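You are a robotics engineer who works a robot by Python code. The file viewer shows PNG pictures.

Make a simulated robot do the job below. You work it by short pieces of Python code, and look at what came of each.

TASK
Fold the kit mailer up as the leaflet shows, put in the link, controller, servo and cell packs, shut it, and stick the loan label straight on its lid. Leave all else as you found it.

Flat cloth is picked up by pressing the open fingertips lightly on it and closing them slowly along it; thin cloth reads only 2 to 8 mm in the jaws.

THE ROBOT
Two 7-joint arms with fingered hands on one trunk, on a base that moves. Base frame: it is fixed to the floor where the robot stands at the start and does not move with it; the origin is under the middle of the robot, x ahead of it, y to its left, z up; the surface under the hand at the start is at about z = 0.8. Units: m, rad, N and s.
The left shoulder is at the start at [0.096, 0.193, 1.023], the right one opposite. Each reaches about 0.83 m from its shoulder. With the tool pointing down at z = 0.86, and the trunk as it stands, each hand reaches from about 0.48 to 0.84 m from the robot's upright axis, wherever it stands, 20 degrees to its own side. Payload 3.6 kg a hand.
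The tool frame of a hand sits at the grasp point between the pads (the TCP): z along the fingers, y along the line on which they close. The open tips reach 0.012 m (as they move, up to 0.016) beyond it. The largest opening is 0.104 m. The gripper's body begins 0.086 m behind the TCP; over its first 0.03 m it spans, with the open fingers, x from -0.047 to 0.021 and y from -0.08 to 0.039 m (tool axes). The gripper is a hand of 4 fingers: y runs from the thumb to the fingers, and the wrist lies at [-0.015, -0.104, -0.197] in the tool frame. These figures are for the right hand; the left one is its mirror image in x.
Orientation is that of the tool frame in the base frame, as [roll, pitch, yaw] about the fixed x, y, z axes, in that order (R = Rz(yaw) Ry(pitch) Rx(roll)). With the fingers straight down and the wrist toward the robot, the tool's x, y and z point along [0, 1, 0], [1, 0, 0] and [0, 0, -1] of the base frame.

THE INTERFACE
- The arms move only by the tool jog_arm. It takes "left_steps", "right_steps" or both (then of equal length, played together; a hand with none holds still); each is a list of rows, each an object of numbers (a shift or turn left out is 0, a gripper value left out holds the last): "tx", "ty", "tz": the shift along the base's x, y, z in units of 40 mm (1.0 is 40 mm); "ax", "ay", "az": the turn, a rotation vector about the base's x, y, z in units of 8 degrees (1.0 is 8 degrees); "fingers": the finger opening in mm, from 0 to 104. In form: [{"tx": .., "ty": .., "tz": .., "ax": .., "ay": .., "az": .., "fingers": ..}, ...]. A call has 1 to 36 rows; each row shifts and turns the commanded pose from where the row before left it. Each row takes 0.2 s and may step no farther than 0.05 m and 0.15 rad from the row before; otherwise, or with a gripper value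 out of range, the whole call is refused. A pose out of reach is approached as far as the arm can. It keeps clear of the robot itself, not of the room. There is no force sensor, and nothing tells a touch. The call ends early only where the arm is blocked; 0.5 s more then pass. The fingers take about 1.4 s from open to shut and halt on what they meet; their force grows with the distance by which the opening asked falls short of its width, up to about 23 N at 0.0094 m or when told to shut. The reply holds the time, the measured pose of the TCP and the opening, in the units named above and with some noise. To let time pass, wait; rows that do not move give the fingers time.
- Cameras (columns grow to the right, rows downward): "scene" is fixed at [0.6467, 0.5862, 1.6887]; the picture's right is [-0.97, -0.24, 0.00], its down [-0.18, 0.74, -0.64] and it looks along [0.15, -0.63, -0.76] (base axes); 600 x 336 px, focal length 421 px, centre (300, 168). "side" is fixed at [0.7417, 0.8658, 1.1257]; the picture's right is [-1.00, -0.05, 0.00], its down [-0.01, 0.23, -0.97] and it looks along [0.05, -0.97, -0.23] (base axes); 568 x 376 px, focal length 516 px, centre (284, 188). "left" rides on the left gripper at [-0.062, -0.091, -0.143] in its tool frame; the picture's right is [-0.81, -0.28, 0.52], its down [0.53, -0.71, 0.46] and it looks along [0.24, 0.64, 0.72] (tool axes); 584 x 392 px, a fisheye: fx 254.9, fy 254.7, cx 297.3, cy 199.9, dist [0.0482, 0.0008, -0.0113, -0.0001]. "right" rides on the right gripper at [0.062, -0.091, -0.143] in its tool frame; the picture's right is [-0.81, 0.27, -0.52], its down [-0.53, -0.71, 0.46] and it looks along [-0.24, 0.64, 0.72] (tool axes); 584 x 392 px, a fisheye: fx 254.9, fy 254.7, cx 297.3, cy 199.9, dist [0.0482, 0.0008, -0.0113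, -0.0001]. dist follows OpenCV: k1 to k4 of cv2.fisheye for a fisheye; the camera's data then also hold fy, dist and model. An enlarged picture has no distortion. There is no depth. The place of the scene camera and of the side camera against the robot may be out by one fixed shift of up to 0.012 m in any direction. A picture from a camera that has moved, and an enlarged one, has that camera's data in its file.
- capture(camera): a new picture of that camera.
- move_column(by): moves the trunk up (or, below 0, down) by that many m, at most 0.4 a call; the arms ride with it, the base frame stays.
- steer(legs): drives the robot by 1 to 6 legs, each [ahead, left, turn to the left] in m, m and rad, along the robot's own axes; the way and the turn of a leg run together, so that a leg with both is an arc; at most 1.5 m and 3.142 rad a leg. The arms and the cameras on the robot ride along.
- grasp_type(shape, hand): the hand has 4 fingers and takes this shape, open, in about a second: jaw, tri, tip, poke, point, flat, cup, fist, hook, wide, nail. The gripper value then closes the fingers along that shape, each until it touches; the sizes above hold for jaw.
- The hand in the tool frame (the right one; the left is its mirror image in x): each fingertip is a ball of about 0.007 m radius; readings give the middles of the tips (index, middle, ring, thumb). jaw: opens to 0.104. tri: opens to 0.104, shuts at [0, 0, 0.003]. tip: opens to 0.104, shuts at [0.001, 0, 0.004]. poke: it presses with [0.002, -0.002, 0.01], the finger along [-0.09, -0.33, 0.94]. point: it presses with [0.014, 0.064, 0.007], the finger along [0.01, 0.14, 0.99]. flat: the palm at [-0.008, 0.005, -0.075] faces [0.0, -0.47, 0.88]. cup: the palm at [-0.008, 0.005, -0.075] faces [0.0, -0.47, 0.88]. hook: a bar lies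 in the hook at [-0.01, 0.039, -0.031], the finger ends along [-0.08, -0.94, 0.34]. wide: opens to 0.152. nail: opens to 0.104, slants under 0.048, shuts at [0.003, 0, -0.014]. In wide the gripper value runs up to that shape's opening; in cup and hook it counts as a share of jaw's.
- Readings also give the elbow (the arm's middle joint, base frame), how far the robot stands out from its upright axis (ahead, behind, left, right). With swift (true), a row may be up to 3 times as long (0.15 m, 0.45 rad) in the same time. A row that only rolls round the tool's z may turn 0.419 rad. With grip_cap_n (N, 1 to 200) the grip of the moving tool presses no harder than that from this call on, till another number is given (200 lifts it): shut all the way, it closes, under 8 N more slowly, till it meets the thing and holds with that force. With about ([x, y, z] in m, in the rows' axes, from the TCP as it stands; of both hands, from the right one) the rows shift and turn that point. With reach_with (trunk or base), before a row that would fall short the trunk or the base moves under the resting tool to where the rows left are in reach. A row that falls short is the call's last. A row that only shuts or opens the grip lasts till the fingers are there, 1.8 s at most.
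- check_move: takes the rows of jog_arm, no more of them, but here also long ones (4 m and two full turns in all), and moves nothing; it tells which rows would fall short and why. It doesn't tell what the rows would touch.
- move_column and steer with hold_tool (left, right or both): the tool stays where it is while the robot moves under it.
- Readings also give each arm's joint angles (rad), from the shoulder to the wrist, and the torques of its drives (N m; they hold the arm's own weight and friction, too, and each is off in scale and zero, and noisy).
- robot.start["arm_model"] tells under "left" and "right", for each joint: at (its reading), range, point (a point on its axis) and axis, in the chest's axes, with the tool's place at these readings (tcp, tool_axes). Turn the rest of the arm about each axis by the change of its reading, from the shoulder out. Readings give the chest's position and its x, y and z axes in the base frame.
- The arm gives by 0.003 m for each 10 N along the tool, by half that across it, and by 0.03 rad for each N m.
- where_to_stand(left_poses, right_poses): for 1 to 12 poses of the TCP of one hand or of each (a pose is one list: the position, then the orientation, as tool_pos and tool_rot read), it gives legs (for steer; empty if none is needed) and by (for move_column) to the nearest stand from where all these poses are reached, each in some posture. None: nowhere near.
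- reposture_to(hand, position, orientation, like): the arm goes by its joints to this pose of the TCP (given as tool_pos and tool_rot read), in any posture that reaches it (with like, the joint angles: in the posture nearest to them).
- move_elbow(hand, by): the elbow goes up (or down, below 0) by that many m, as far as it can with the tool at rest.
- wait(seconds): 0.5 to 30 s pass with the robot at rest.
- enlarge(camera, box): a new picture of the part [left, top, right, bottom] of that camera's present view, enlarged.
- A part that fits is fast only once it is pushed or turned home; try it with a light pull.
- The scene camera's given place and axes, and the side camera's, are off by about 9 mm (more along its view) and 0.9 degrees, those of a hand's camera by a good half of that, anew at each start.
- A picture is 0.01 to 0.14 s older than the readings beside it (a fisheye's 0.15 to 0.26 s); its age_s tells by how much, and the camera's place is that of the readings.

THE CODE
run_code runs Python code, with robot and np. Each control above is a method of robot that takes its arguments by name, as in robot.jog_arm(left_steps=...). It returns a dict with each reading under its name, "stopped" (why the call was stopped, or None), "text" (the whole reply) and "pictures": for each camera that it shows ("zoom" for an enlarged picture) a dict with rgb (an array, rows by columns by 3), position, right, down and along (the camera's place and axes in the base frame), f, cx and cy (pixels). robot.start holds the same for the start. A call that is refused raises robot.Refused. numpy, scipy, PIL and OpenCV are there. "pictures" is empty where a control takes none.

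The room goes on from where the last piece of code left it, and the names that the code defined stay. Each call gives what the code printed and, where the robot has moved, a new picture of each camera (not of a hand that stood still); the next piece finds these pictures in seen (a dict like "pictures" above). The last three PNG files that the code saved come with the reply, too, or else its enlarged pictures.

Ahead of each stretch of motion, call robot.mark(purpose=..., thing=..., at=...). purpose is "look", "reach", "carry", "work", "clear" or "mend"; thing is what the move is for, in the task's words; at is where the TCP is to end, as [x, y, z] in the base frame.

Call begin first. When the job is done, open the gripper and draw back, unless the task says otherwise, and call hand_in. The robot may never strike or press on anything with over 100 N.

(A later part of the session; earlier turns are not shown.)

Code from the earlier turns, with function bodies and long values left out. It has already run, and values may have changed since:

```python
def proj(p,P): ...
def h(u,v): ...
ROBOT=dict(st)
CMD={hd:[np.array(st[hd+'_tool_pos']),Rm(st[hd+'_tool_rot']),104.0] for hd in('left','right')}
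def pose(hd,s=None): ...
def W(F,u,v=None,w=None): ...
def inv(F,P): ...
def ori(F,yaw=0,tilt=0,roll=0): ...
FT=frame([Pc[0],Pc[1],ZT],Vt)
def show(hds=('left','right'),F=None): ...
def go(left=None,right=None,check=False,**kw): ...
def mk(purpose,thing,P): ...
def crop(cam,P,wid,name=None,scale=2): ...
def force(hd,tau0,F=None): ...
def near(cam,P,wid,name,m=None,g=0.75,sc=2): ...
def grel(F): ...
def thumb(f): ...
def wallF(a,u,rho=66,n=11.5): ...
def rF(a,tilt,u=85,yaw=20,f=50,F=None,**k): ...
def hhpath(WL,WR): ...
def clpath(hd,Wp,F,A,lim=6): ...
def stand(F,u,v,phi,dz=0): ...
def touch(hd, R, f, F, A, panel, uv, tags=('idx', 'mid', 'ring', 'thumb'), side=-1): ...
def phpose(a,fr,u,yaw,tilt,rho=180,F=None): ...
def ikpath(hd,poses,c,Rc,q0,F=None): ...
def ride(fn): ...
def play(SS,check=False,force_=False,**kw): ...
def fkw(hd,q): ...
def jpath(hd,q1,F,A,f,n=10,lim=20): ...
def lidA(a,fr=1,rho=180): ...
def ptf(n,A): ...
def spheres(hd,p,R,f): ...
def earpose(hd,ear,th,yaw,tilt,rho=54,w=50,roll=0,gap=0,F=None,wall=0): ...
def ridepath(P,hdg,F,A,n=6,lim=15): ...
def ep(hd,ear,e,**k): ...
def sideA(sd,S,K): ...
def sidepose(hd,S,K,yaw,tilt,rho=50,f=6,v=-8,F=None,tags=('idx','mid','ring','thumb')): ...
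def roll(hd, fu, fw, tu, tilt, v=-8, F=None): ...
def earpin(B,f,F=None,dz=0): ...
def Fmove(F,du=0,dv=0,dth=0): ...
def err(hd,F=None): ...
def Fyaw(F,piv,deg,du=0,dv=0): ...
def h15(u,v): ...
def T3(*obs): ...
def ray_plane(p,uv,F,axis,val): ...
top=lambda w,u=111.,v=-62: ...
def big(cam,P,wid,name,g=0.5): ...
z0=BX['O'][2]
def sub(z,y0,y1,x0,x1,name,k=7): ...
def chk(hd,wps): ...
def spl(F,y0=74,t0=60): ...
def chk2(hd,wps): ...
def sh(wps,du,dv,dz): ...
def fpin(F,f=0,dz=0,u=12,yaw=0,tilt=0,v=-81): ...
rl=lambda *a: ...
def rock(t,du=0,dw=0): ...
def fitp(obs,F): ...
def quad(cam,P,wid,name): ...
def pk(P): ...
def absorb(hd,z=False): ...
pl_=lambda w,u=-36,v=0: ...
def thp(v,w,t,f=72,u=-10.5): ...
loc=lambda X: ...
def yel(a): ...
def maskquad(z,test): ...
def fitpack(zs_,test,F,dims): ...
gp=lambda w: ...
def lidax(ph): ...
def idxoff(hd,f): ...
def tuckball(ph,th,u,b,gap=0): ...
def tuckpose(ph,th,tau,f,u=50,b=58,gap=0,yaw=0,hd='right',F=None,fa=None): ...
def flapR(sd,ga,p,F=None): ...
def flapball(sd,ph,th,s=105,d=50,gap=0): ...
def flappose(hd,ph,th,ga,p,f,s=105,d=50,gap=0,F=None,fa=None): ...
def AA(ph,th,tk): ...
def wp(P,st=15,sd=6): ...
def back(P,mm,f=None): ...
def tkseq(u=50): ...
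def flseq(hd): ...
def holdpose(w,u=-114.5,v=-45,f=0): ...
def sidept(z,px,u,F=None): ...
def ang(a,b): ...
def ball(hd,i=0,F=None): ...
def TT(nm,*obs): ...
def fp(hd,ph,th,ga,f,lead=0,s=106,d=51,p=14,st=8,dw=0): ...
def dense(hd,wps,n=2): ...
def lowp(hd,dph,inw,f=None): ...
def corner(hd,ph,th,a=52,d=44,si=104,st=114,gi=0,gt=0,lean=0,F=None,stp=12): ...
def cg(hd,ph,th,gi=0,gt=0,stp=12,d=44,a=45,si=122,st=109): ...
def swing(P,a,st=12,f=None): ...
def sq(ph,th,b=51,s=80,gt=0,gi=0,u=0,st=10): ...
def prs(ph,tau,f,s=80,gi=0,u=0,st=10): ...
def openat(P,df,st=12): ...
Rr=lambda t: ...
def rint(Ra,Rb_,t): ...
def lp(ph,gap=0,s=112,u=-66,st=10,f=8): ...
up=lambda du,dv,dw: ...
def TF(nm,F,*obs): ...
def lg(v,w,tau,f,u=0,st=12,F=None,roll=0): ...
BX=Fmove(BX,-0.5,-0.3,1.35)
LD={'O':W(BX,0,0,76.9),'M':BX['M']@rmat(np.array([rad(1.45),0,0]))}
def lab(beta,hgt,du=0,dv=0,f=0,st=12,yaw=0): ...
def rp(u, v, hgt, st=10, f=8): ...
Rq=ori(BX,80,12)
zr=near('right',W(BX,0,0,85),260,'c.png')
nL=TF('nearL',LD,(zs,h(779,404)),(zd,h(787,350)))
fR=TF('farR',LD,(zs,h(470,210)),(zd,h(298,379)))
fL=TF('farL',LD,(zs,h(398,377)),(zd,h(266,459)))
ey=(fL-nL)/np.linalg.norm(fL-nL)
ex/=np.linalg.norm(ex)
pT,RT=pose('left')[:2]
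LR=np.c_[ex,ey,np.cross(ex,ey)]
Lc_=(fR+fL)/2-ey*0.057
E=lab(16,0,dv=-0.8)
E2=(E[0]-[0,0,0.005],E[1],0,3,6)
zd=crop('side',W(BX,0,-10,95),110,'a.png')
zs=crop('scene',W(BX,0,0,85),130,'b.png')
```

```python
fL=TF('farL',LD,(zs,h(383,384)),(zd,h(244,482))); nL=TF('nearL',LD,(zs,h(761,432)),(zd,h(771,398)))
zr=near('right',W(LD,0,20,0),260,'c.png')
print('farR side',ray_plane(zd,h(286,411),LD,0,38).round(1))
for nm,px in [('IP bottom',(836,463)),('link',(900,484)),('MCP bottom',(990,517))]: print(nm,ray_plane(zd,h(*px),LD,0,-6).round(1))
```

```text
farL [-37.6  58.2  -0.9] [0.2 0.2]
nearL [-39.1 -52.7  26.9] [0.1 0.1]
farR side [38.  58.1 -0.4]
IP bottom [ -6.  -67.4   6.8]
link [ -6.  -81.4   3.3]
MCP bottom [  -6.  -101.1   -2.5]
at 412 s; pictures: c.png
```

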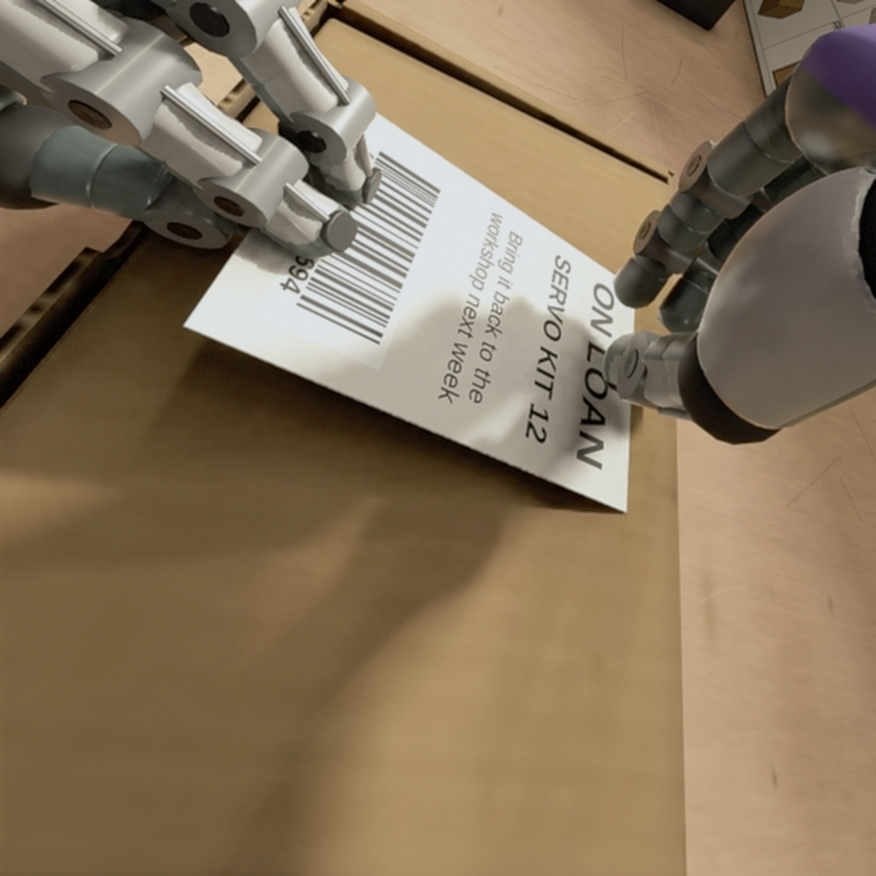

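```python
mk('work','loan label',rp(8,45,0)[0])
go(right=[rp(8,45,5,st=5),rp(8,45,1,st=2)])
show(('right',),F=LD); print([ball('right',i,LD).round(1) for i in range(4)])
pl0,Rl0=CMD['left'][0].copy(),CMD['left'][1].copy()
lo=lambda du,dv,dw: pl0+LD['M']@np.array([du,dv,dw])/1000
mk('clear','loan label',lo(0,-40,6))
go(left=[(None,None,14)])
go(left=[(lo(0,-14,0.5),Rl0,14,4,6),(lo(0,-26,1),Rl0,14,4,6),(lo(0,-42,8),Rl0,14,9,6)],right=[rp(8,45,-1.5,st=0.4)])
show(F=LD); print([ball('left',i,LD).round(1) for i in range(4)],[ball('right',i,LD).round(1) for i in range(4)])
zd=crop('side',W(BX,0,-10,95),110,'a.png')
zs=crop('scene',W(BX,0,0,85),130,'b.png')
zr=near('right',W(LD,0,0,0),260,'c.png')
```

```text
right pos [-2.5 48.3 20.9] err [0.4 1.2 3.5] rerr [-0.2 -0.1 -0.1] grip 0.0088 q [ 1.89  0.48 -1.13  1.    1.92 -1.23 -1.03] elb [ 238. -228.  171.]
[array([-15.6,  44. ,  19. ]), array([-11.5,  60.7,  20.2]), array([-9.6, 75.9, 22.9]), array([ 7.8, 46.4, 17.1])]
left pos [ -2.2 -87.3  38.4] err [-0.8  1.3 -1.5] rerr [-0.1 -0.2 -0. ] grip 0.0153 q [ 0.8   0.11 -1.07  1.81 -1.74 -1.03  1.53] elb [-279. -430.  -67.]
right pos [-2.3 49.  16.2] err [0.6 2.  1.3] rerr [-0.3 -0.2 -0.1] grip 0.0089 q [ 1.89  0.48 -1.13  1.    1.92 -1.22 -1.03] elb [ 239. -228.  167.]
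[array([  6.4, -81.7,  51.2]), array([-10.9, -81.6,  52.1]), array([ -28. , -142. ,   41.7]), array([ -2.8, -87. ,  23.5])] [array([-15.5,  44.7,  14.2]), array([-11.3,  61.4,  15.4]), array([-9.4, 76.7, 18.1]), array([ 9.7, 47.3, 10.3])]
at 417 s; pictures: scene, right, left, side, a.png, b.png, c.png
```

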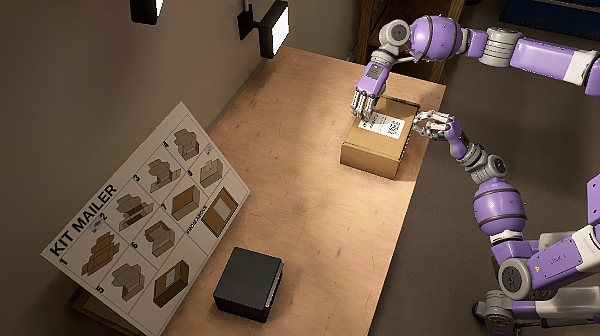

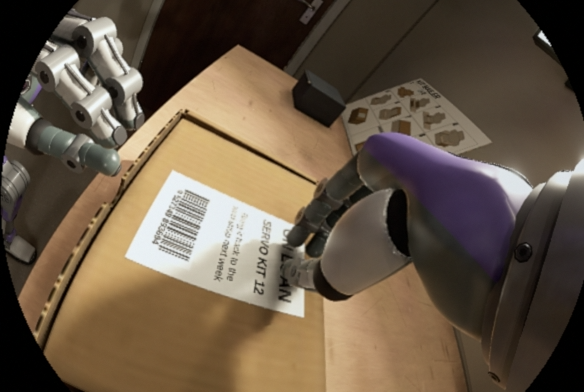

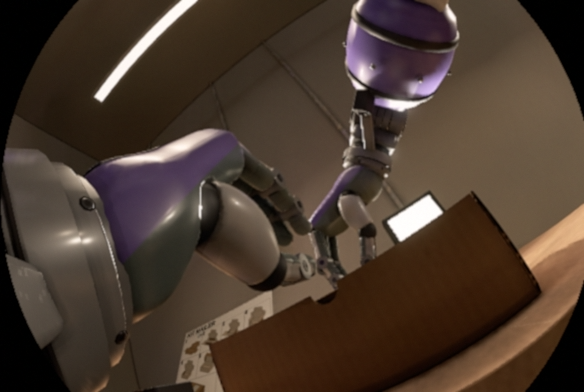

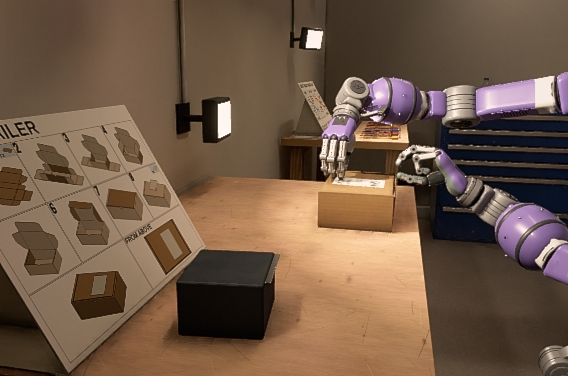

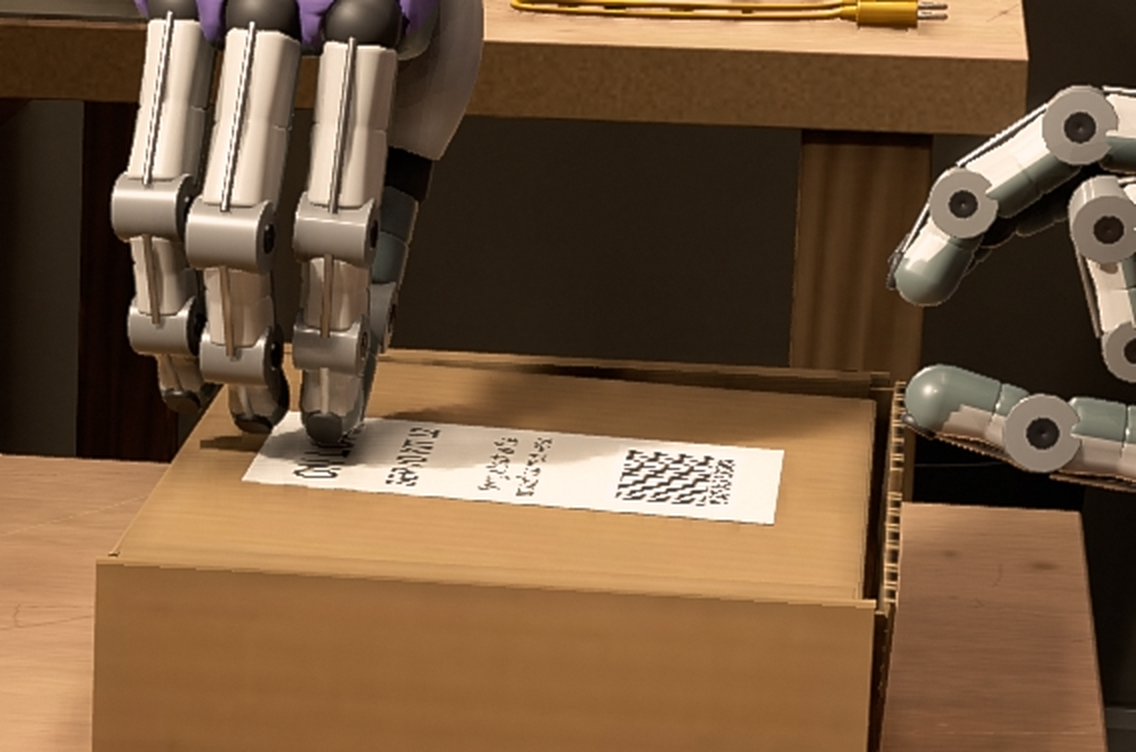

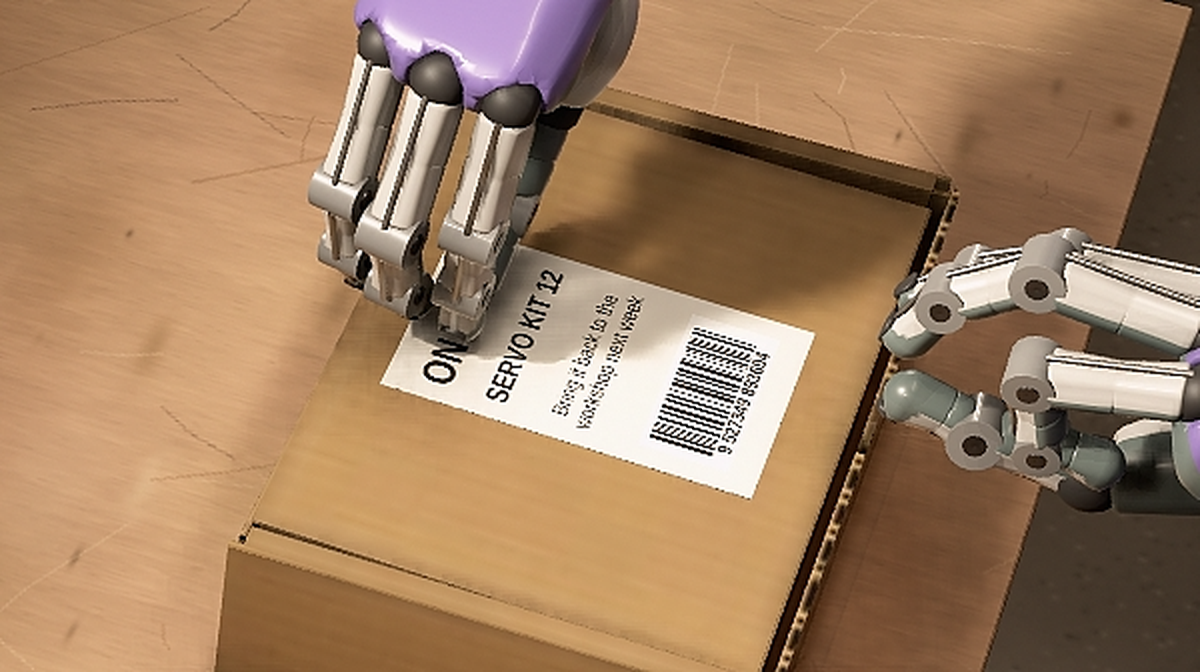

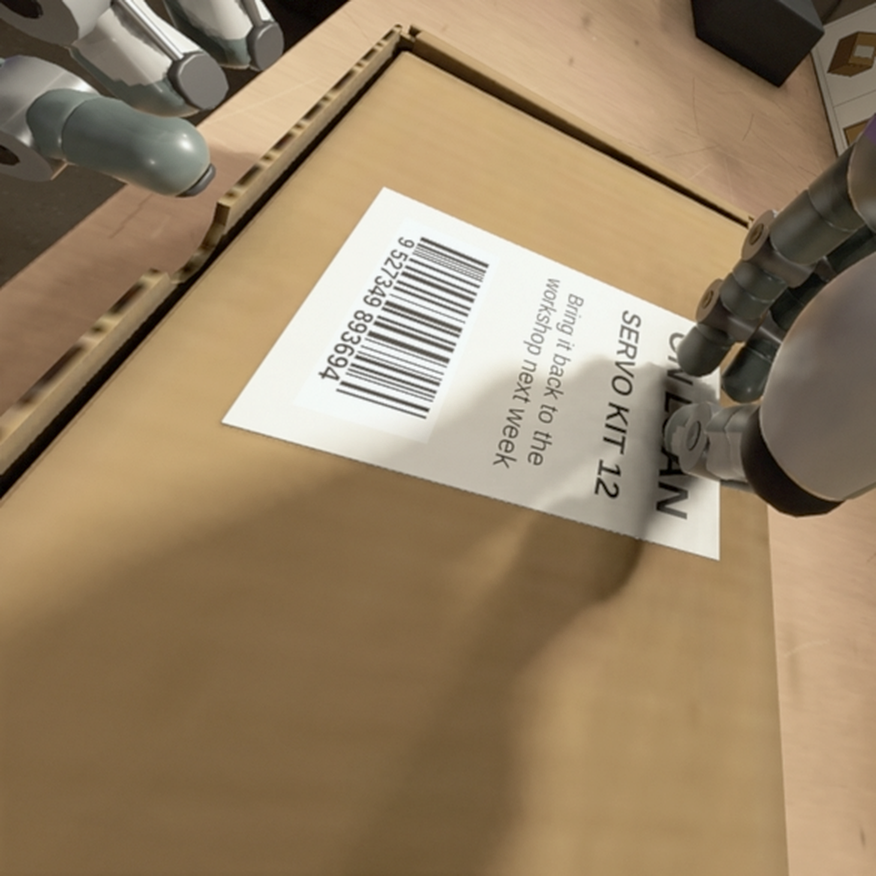

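```python
for nm,px in [('farL',(380,384)),('nearL',(752,498)),('nearR',(814,332))]: print(nm,ray_plane(zs,h(*px),LD,2,0.3).round(1))
TF('farL',LD,(zs,h(380,384)),(zd,h(242,481)));TF('nearL',LD,(zs,h(752,498)),(zd,h(774,524)));TF('nearR',LD,(zs,h(814,332)),(zd,h(783,450)))
for nm,px in [('farR',(719,559)),('nearR',(221,423)),('nearL',(385,187))]: print('hand',nm,ray_plane(zr,h15(*px),LD,2,0.3).round(1))
tau0=np.array(ROBOT['right_joint torques']); print(tau0)
```

```text
farL [-39.2  58.6   0.3]
nearL [-38.8 -55.5   0.3]
nearR [ 37.2 -55.    0.3]
farL [-38.4  58.8  -0.5] [0. 0.]
nearL [-37.7 -55.5  -0.8] [0.1 0.1]
nearR [ 38.1 -55.2  -0.5] [0.2 0.2]
hand farR [35.6 58.4  0.3]
hand nearR [ 35.8 -55.6   0.3]
hand nearL [-40.3 -55.    0.3]
[16.35  1.01  6.18  1.93  0.37  0.17  0.  ]
at 417 s; pictures: none, as the robot has not moved
```

```python
WL=[(W(BX,-40,-125,150),ori(BX,-5,76),40,20,6),(W(BX,-170,-140,200),ori(BX,-12,62),90,32,6)]
print(chk2('left',WL))
mk('work','loan label',rp(8,45,-8)[0])
go(right=[rp(8,45,-8,st=1.6)],left=WL)
print(ROBOT['right_joint torques'],force('right',tau0,LD)); show(('right',),F=LD); print([ball('right',i,LD).round(1) for i in range(4)])
go(right=[rp(8,42,7,st=7),rp(8,2,7,st=20),rp(8,0,-1,st=4),rp(8,0,-9,st=2)])
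print(ROBOT['right_joint torques'],force('right',tau0,LD)); show(('right',),F=LD); print([ball('right',i,LD).round(1) for i in range(4)])
zd=crop('side',W(BX,0,-10,95),110,'a.png')
zs=crop('scene',W(BX,0,0,85),130,'b.png')
```

```text
9 left hand would fall short: row 7, 8, 9 (row 7: joint 4 at its end (1 is at the shoulder); short by 0.003 m and 0.0 rad; the last pose is in reach wit
9 rows: left hand would fall short: row 7, 8, 9 (row 7: joint 4 at its end (1 is at the shoulder); short by 0.003 m and 0.0 rad; the last pose is in reach with the trunk moved by 0.1 m; with reach_with the robot looks for a place from which the rows are in reach)
Traceback (most recent call last):
  File "code233", line 4, in <module>
    go(right=[rp(8,45,-8,st=1.6)],left=WL)
    ~~^^^^^^^^^^^^^^^^^^^^^^^^^^^^^^^^^^^^
  File "code17", line 38, in go
    return play({hd:samp(hd,w) for hd,w in(('left',left),('right',right)) if w},check,**kw)
RuntimeError: would fall short; nothing moved
at 417 s; pictures: scene, side
```

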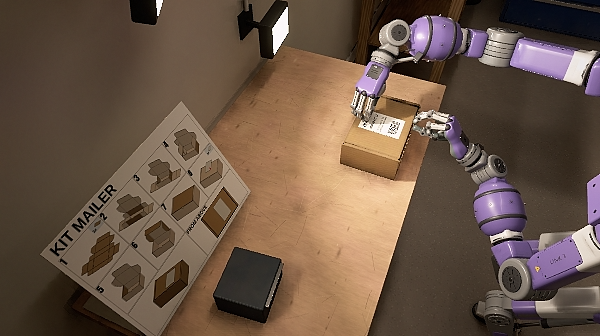

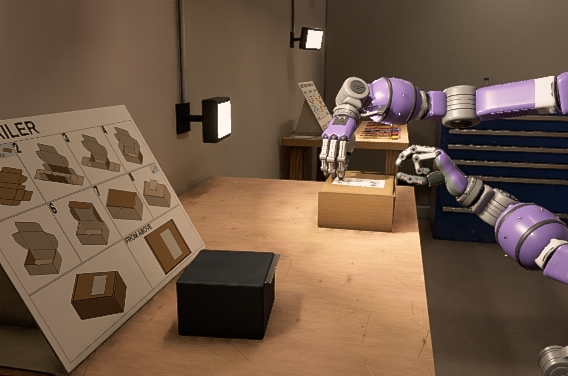

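```python
WL=[(W(BX,-45,-112,148),ori(BX,-5,76),40,20,6),(W(BX,-230,-75,190),ori(BX,-12,58),100,34,6)]
clpath('left',WL,BX,AA(91.5,90,90),10); print(chk2('left',WL))
mk('work','loan label',rp(8,45,-8)[0])
go(right=[rp(8,45,-8,st=1.6)],left=WL)
print(ROBOT['right_joint torques'],force('right',tau0,LD)); show(('right',),F=LD); print([ball('right',i,LD).round(1) for i in range(4)])
go(right=[rp(8,42,7,st=7),rp(8,2,7,st=20),rp(8,0,-1,st=4),rp(8,0,-9,st=2)])
print(ROBOT['right_joint torques'],force('right',tau0,LD)); show(('right',),F=LD); print([ball('right',i,LD).round(1) for i in range(4)])
zd=crop('side',W(BX,0,-10,95),110,'a.png')
zs=crop('scene',W(BX,0,0,85),130,'b.png')
```

```text
9 every row is in reach
[11.05, 0.15, 3.12, 1.58, -0.54, 0.04, -0.1] [-2.6  1.2 -9.6]
right pos [-2.1 47.5 18.1] err [0.9 0.4 9.7] rerr [ 0.  -0.2 -0.2] grip 0.0075 q [ 1.88  0.48 -1.13  1.    1.92 -1.22 -1.03] elb [ 239. -228.  167.]
[array([-15.2,  43.2,  16.2]), array([-11. ,  59.9,  17.5]), array([-9.1, 75.1, 20.2]), array([ 8.2, 45.1, 12.5])]
[10.45, -0.08, 3.27, 1.65, -0.41, -0.15, -0.05] [ -3.3   0.8 -10.2]
right pos [-2.2  3.6 16. ] err [0.8 1.5 8.6] rerr [ 0.  -0.1 -0.2] grip 0.0081 q [ 1.81  0.63 -1.11  1.31  1.87 -1.15 -0.88] elb [ 279. -254.  152.]
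[array([-15.3,  -0.7,  14.1]), array([-11.2,  15.9,  15.4]), array([-9.2, 31.2, 18.1]), array([ 7. ,  0.7, 11.2])]
at 423 s; pictures: scene, right, left, side, a.png, b.png
```

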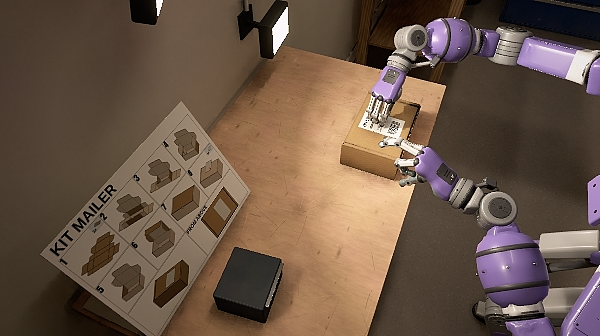

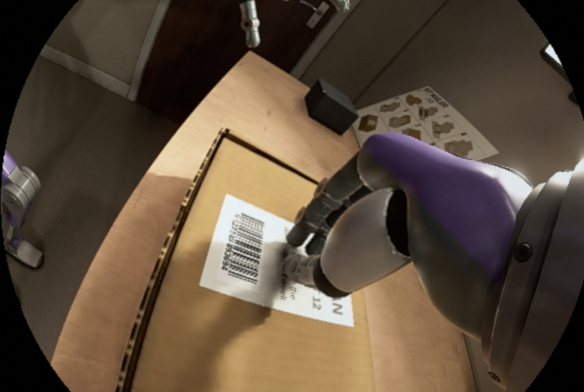

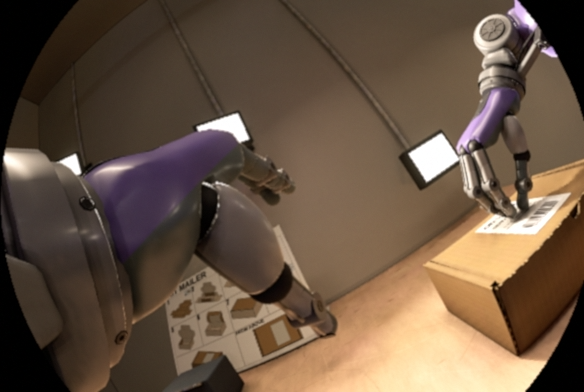

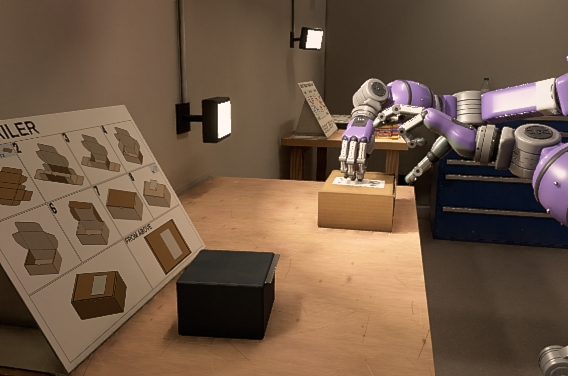

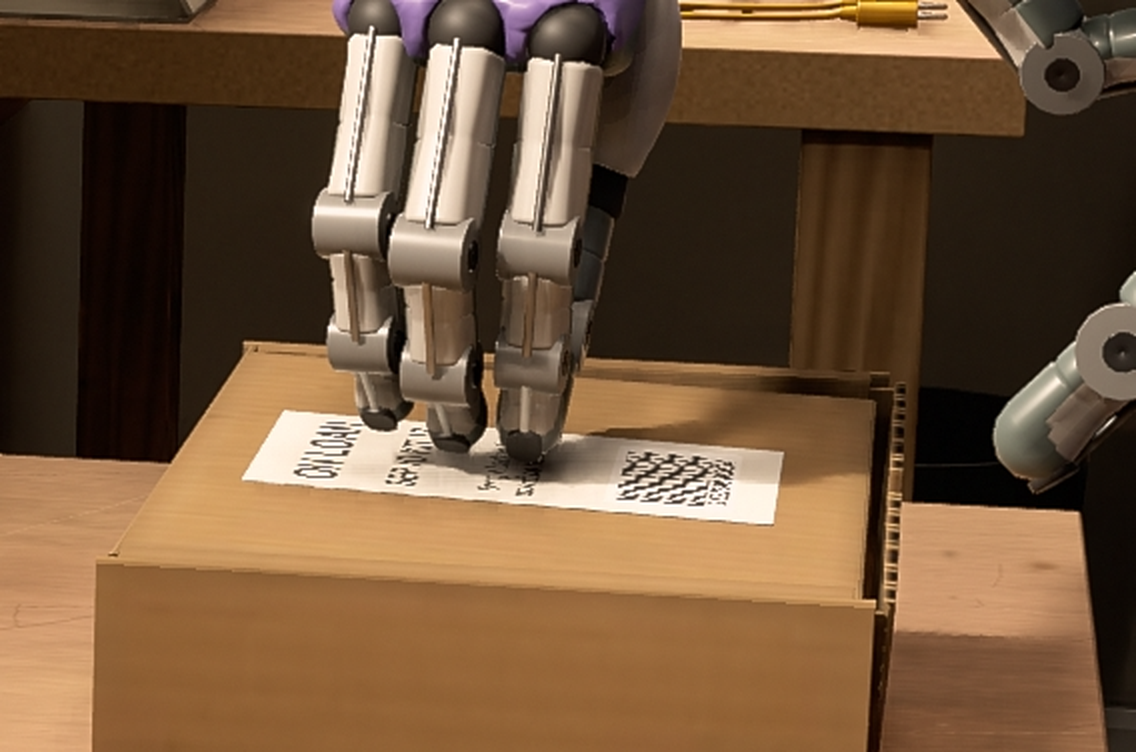

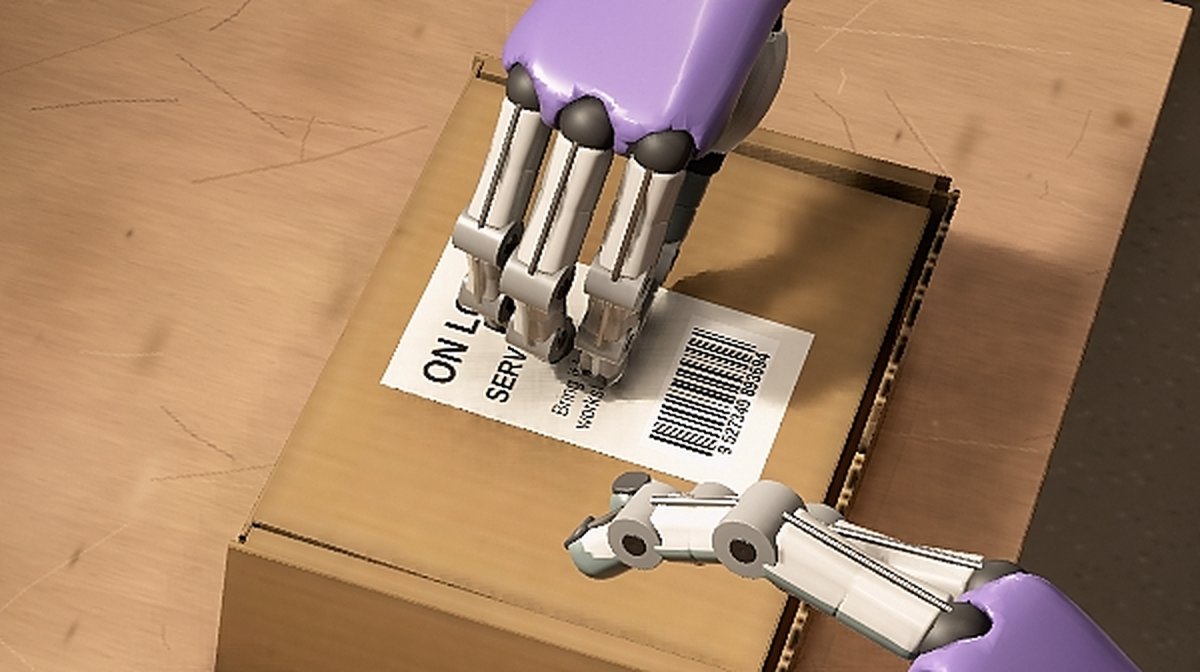

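```python
tau1=tau0
go(right=[rp(8,0,-11,st=2),rp(4,-20,-10.5,st=8),rp(0,-43,-10,st=9)])
print(force('right',tau0,LD)); show(('right',),F=LD); print([ball('right',i,LD).round(1) for i in range(4)])
zd=crop('side',W(BX,0,-10,95),110,'a.png')
zs=crop('scene',W(BX,0,0,85),130,'b.png')
```

```text
[  0.7  -4.9 -11.9]
right pos [-10.2 -36.8  14.6] err [0.8 4.2 8.3] rerr [ 0.4  0.  -0.3] grip 0.0087 q [ 1.78  0.73 -1.14  1.56  1.84 -1.06 -0.74] elb [ 307. -272.  150.]
[array([-23.3, -41. ,  12.7]), array([-19.1, -24.4,  14.1]), array([-17.1,  -9.1,  17. ]), array([ -1.3, -41. ,  10.9])]
at 424 s; pictures: scene, right, side, a.png, b.png
```

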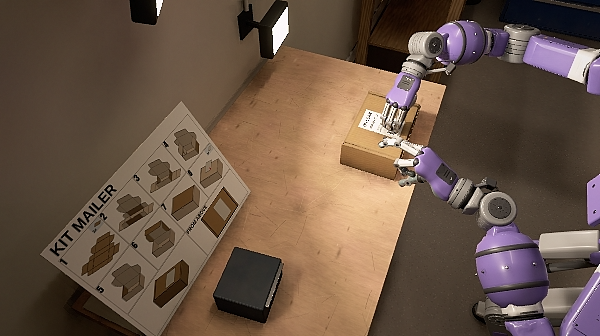

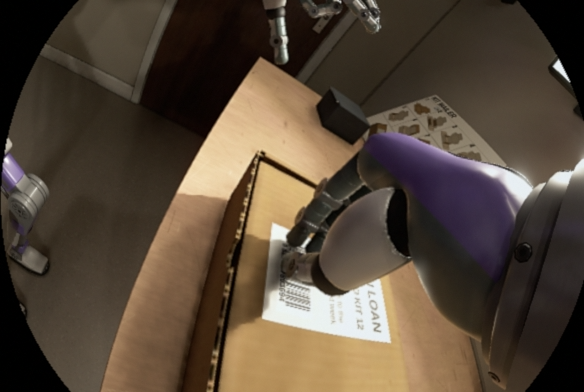

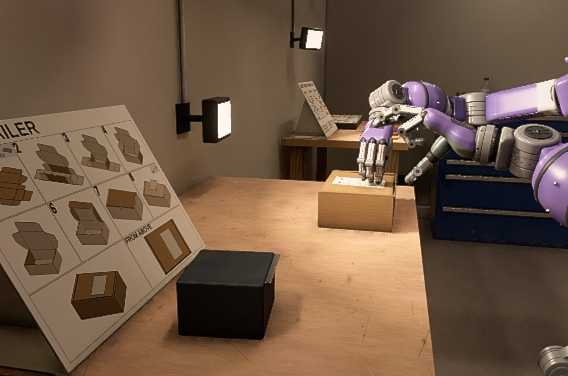

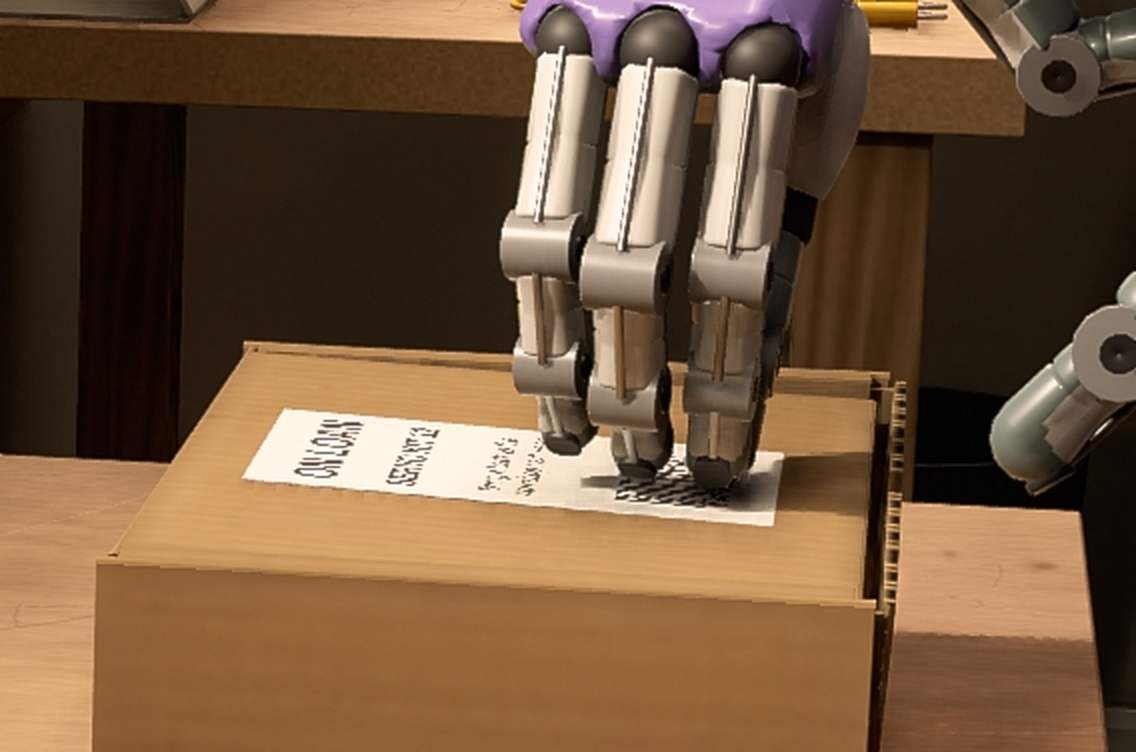

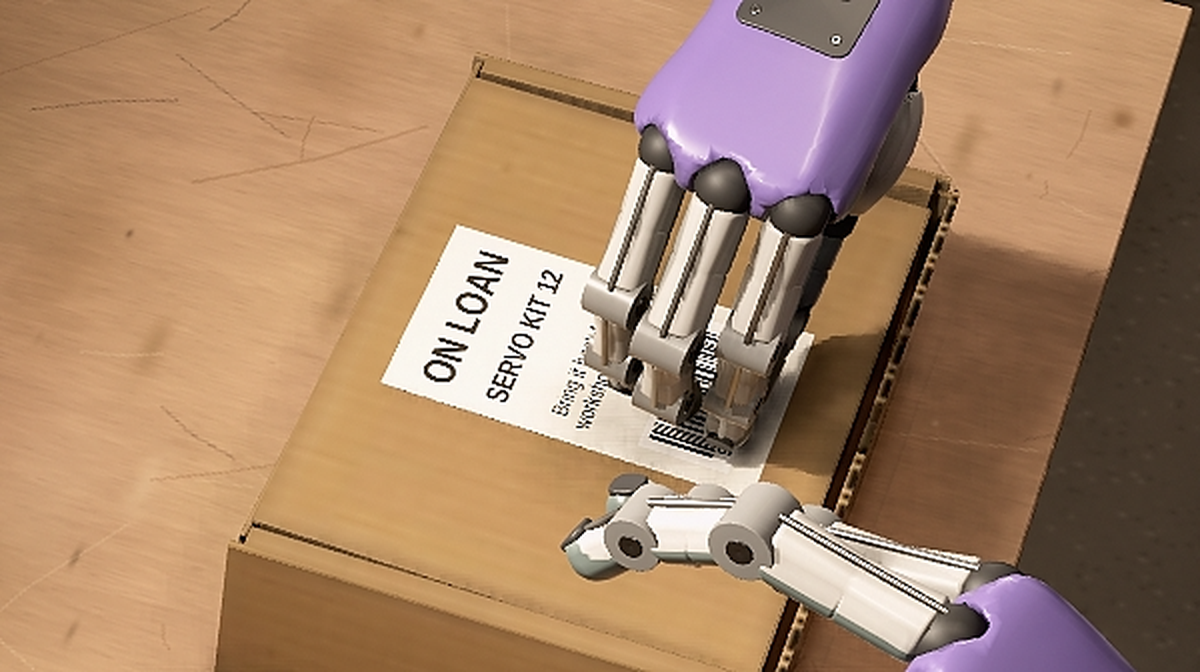

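```python
go(right=[rp(29,-46,-11,st=13),rp(27,50,-11,st=16),rp(-29,48,-11,st=15),rp(-26,-46,-11,st=16)])
print(force('right',tau0,LD)); print([ball('right',i,LD).round(1) for i in range(4)])
Rf=ori(BX,45,20)
WRh=[rp(-26,-43,14,st=12),(W(BX,50,-35,150),rint(Rq,Rf,0.3),50,30,6),(W(BX,230,-50,200),Rf,100,40,6)]
print(chk2('right',WRh))
mk('clear','loan label',WRh[-1][0])
go(right=WRh)
show(F=BX)
zd=crop('side',W(BX,0,-10,60),120,'a.png')
zs=crop('scene',W(BX,0,0,65),160,'b.png')
zr=near('right',W(BX,0,0,50),260,'c.png')
```

```text
[  3.6  -4.  -11.3]
[array([-53. , -44.4,  12.2]), array([-49.8, -28.2,  12.1]), array([-46.8, -12.5,  16.5]), array([-34. , -41.6,  12. ])]
12 every row is in reach
left pos [-230.4  -73.8  188.5] err [-0.4  1.2 -1.5] rerr [-0.1 -0.  -0.2] grip 0.0983 q [ 0.8   0.97 -0.48  2.49 -0.32 -0.85  1.19] elb [-517. -446.  122.]
right pos [229.5 -48.7 200.7] err [-0.5  1.3  0.7] rerr [ 0.2  0.3 -0.1] grip 0.088 q [ 1.73  1.37 -0.92  1.72  2.01 -0.93 -0.57] elb [ 420. -433.  280.]
at 432 s; pictures: scene, right, side, a.png, b.png, c.png
```

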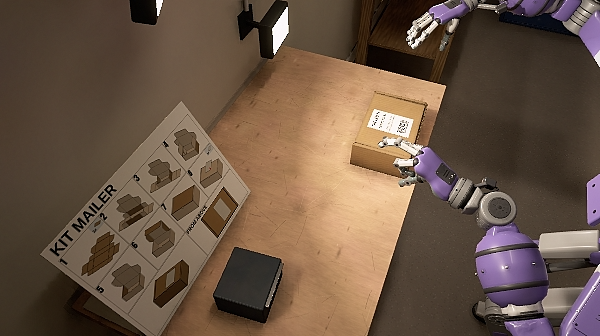

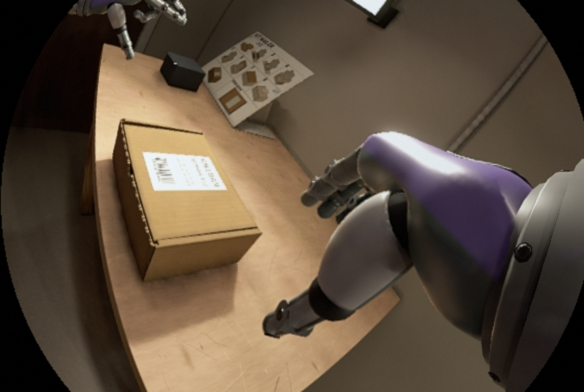

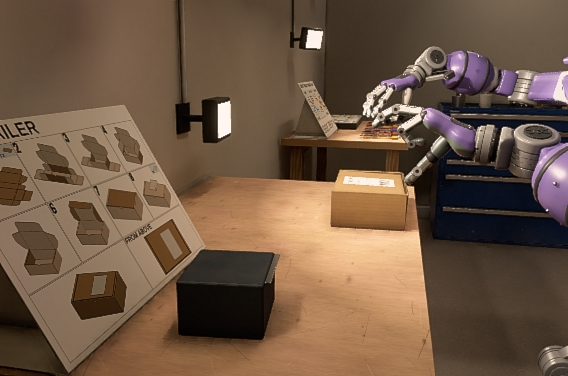

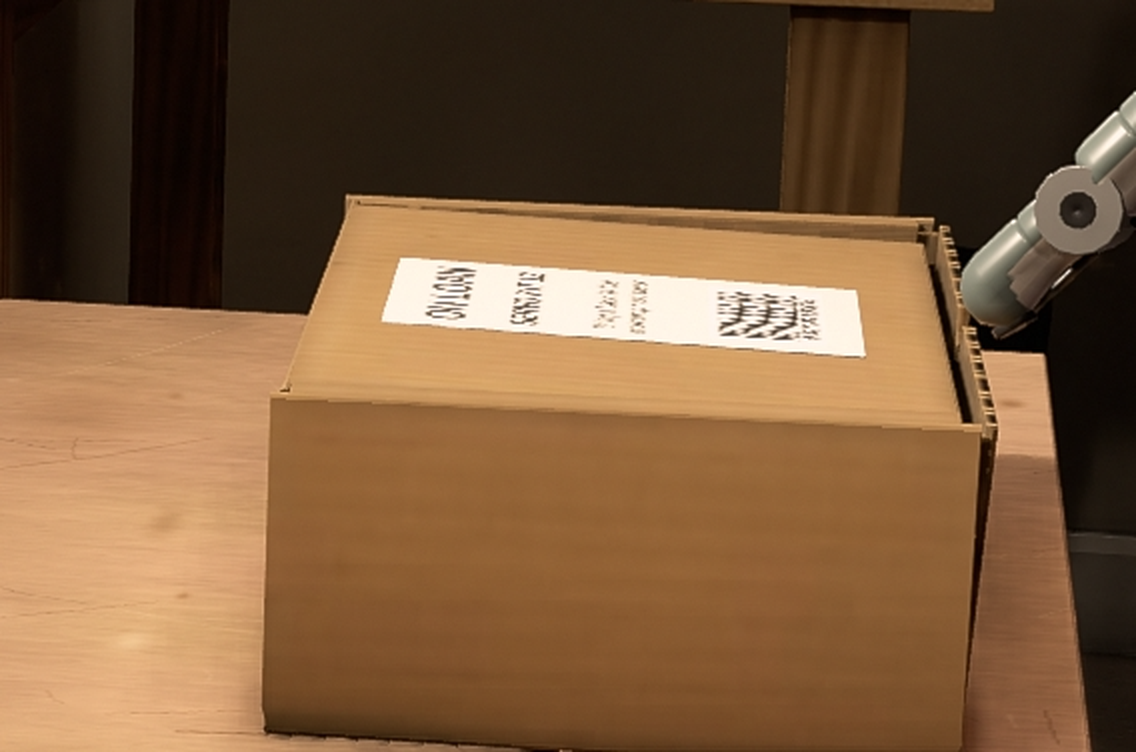

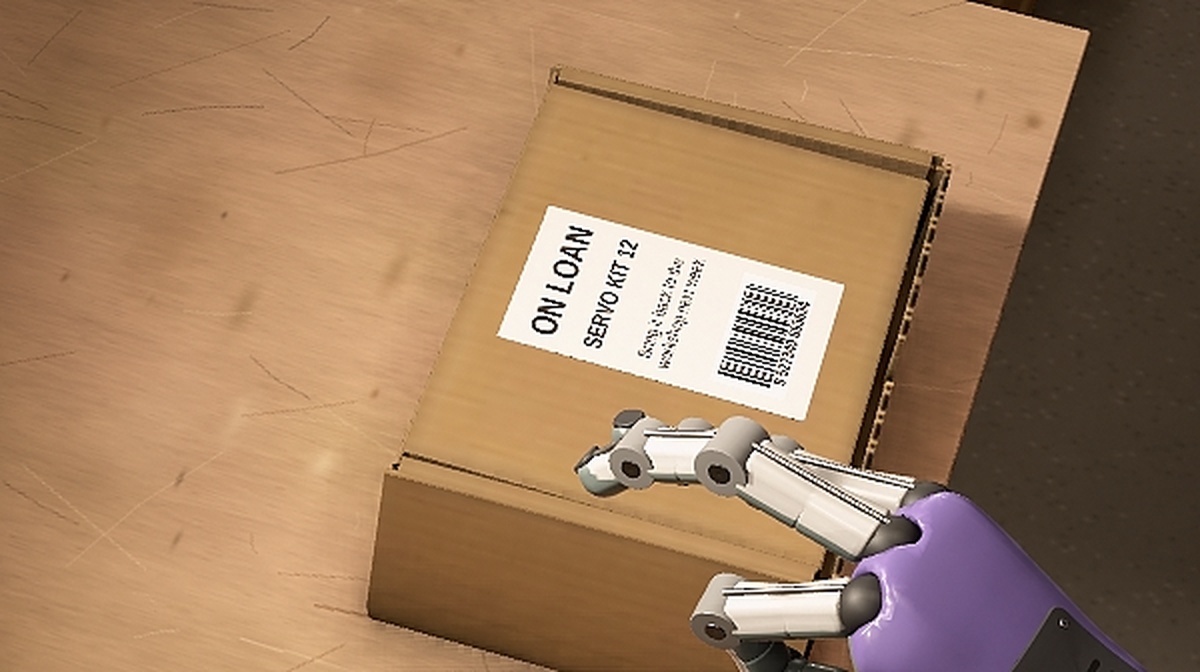

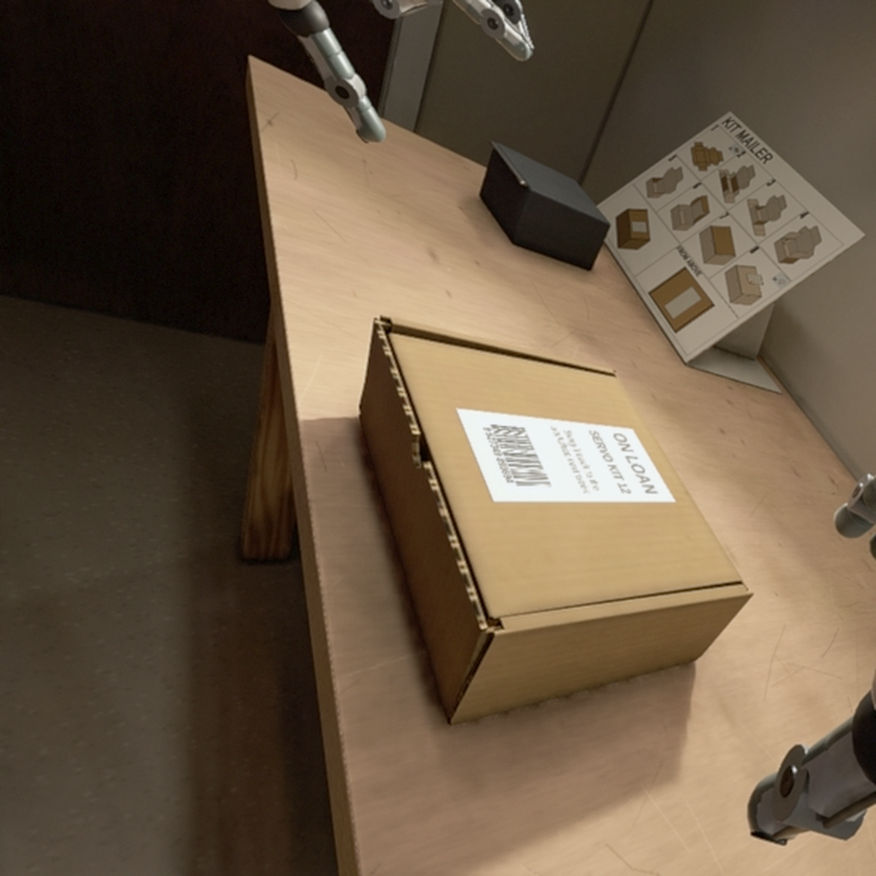

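```python
Lb=[TF('farR',BX,(zs,h(548,205)),(zd,h(399,258))),TF('nearR',BX,(zs,h(844,285)),(zd,h(857,291))),TF('nearL',BX,(zs,h(804,420)),(zd,h(866,357))),TF('farL',BX,(zs,h(497,335)),(zd,h(382,322)))]
Ld=[TF('lidBR',BX,(zs,h(555,84)),(zd,h(354,207))),TF('lidFR',BX,(zs,h(927,181)),(zd,h(917,242))),None,TF('lidBL',BX,(zs,h(404,452)),(zd,h(289,389)))]
vv=Ld[0]-Ld[1]; uu=Ld[0]-Ld[3]; print('lid slope',np.degrees(np.arcsin(vv[2]/np.linalg.norm(vv))))
uu[2]=0; uu/=np.linalg.norm(uu); O_=(Ld[1]+Ld[3])/2; O_[2]=z0
BF={'O':O_,'M':np.c_[uu,np.cross([0,0,1.],uu),[0,0,1.]]}
print(np.array([inv(BF,x) for x in Lb]).round(1)); print('table',inv(FT,O_).round(0),np.degrees(np.arctan2(uu@FT['M'][:,1],uu@FT['M'][:,0])))
z1=crop('side',W(BF,-118,-80,40),60,'a.png')
z2=near('right',W(BF,118,-60,40),110,'b.png')
z3=near('left',W(BF,-60,-40,45),230,'c.png')
```

```text
farR [48.5 39.2 78. ] [0. 0.]
nearR [ 53.1 -75.2  74.7] [0.2 0.2]
nearL [-22.  -78.3  74.6] [0.2 0.2]
farL [-26.9  35.8  77.7] [0.2 0.2]
lidBR [120.   58.   76.6] [0.6 0.6]
lidFR [124.3 -90.6  73.9] [0.4 0.4]
lidBL [-95.3  49.3  76. ] [0.2 0.2]
lid slope 1.0201005353964467
[[ 36.4  58.4  78. ]
 [ 36.4 -56.1  74.7]
 [-38.8 -56.1  74.6]
 [-39.1  58.1  77.7]]
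table [-330.  113.    2.] 2.1255622037620356
at 432 s; pictures: a.png, b.png, c.png
```

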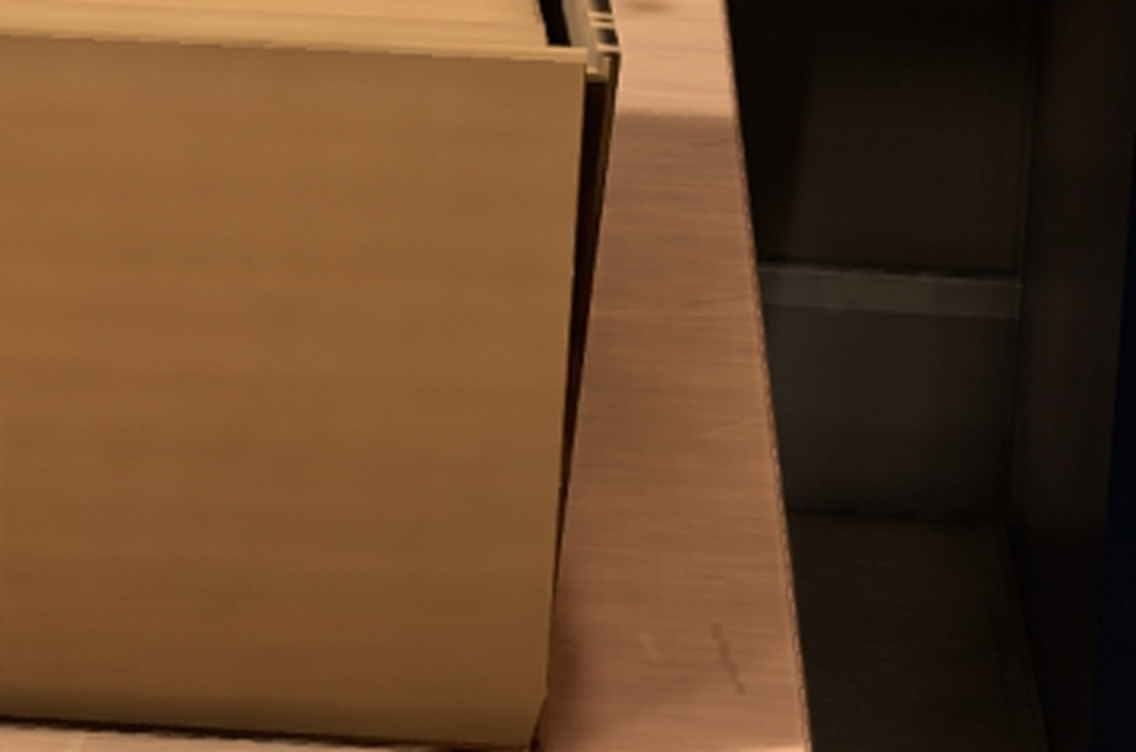

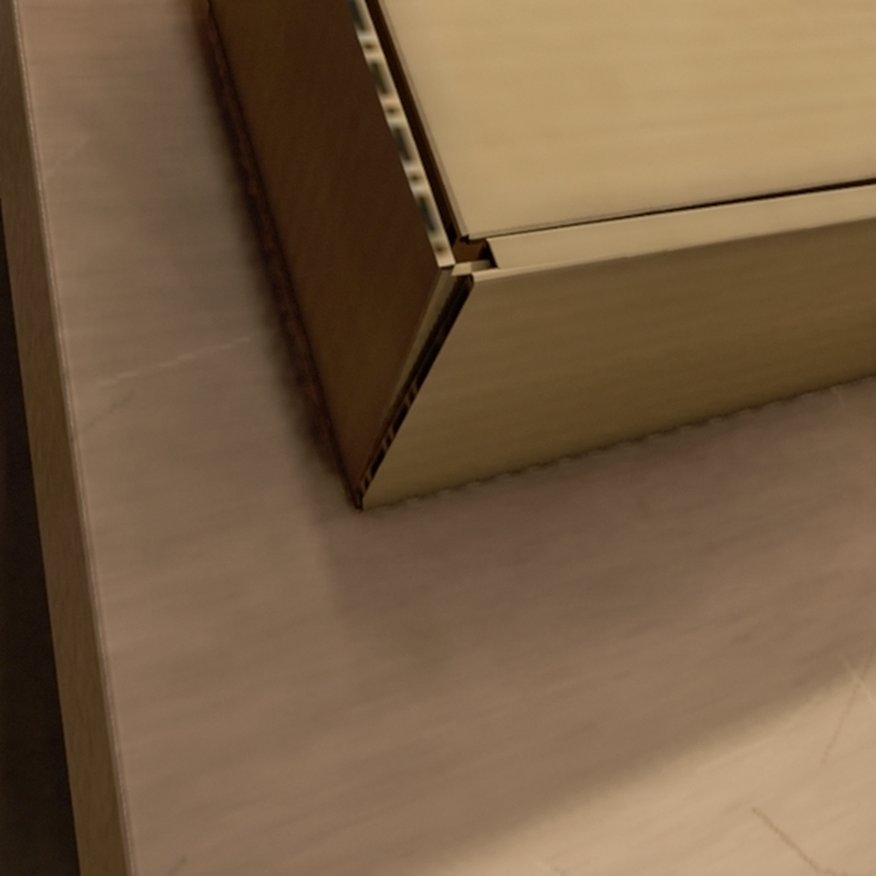

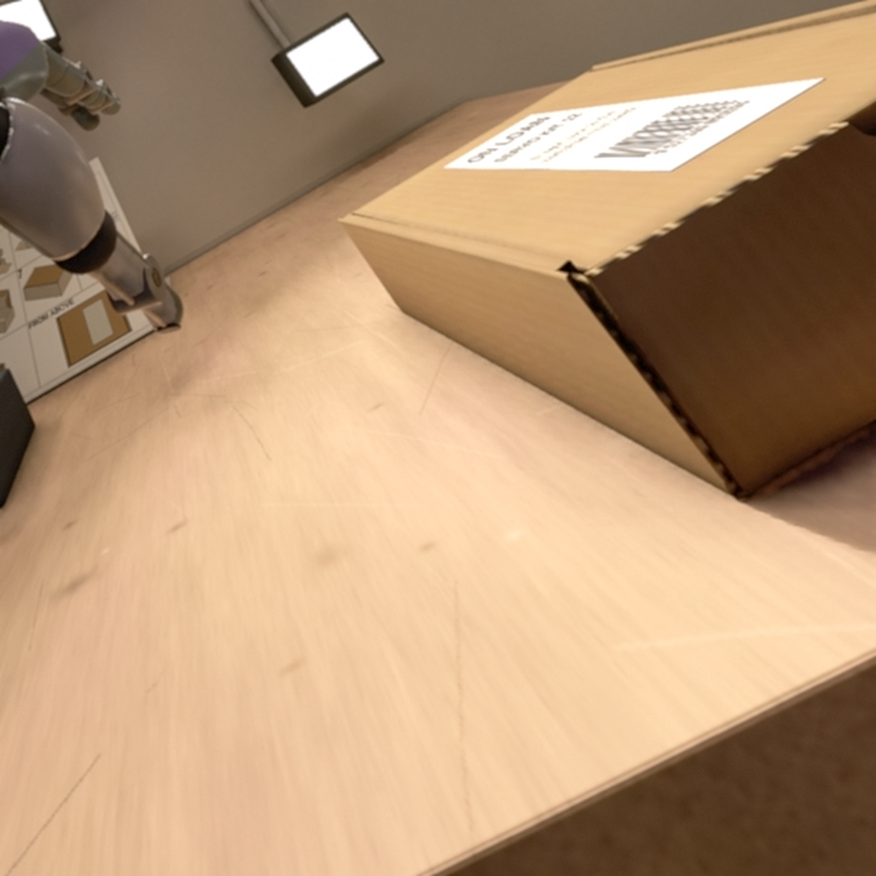

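Request:
hand_in()

```text
Handed in.
```

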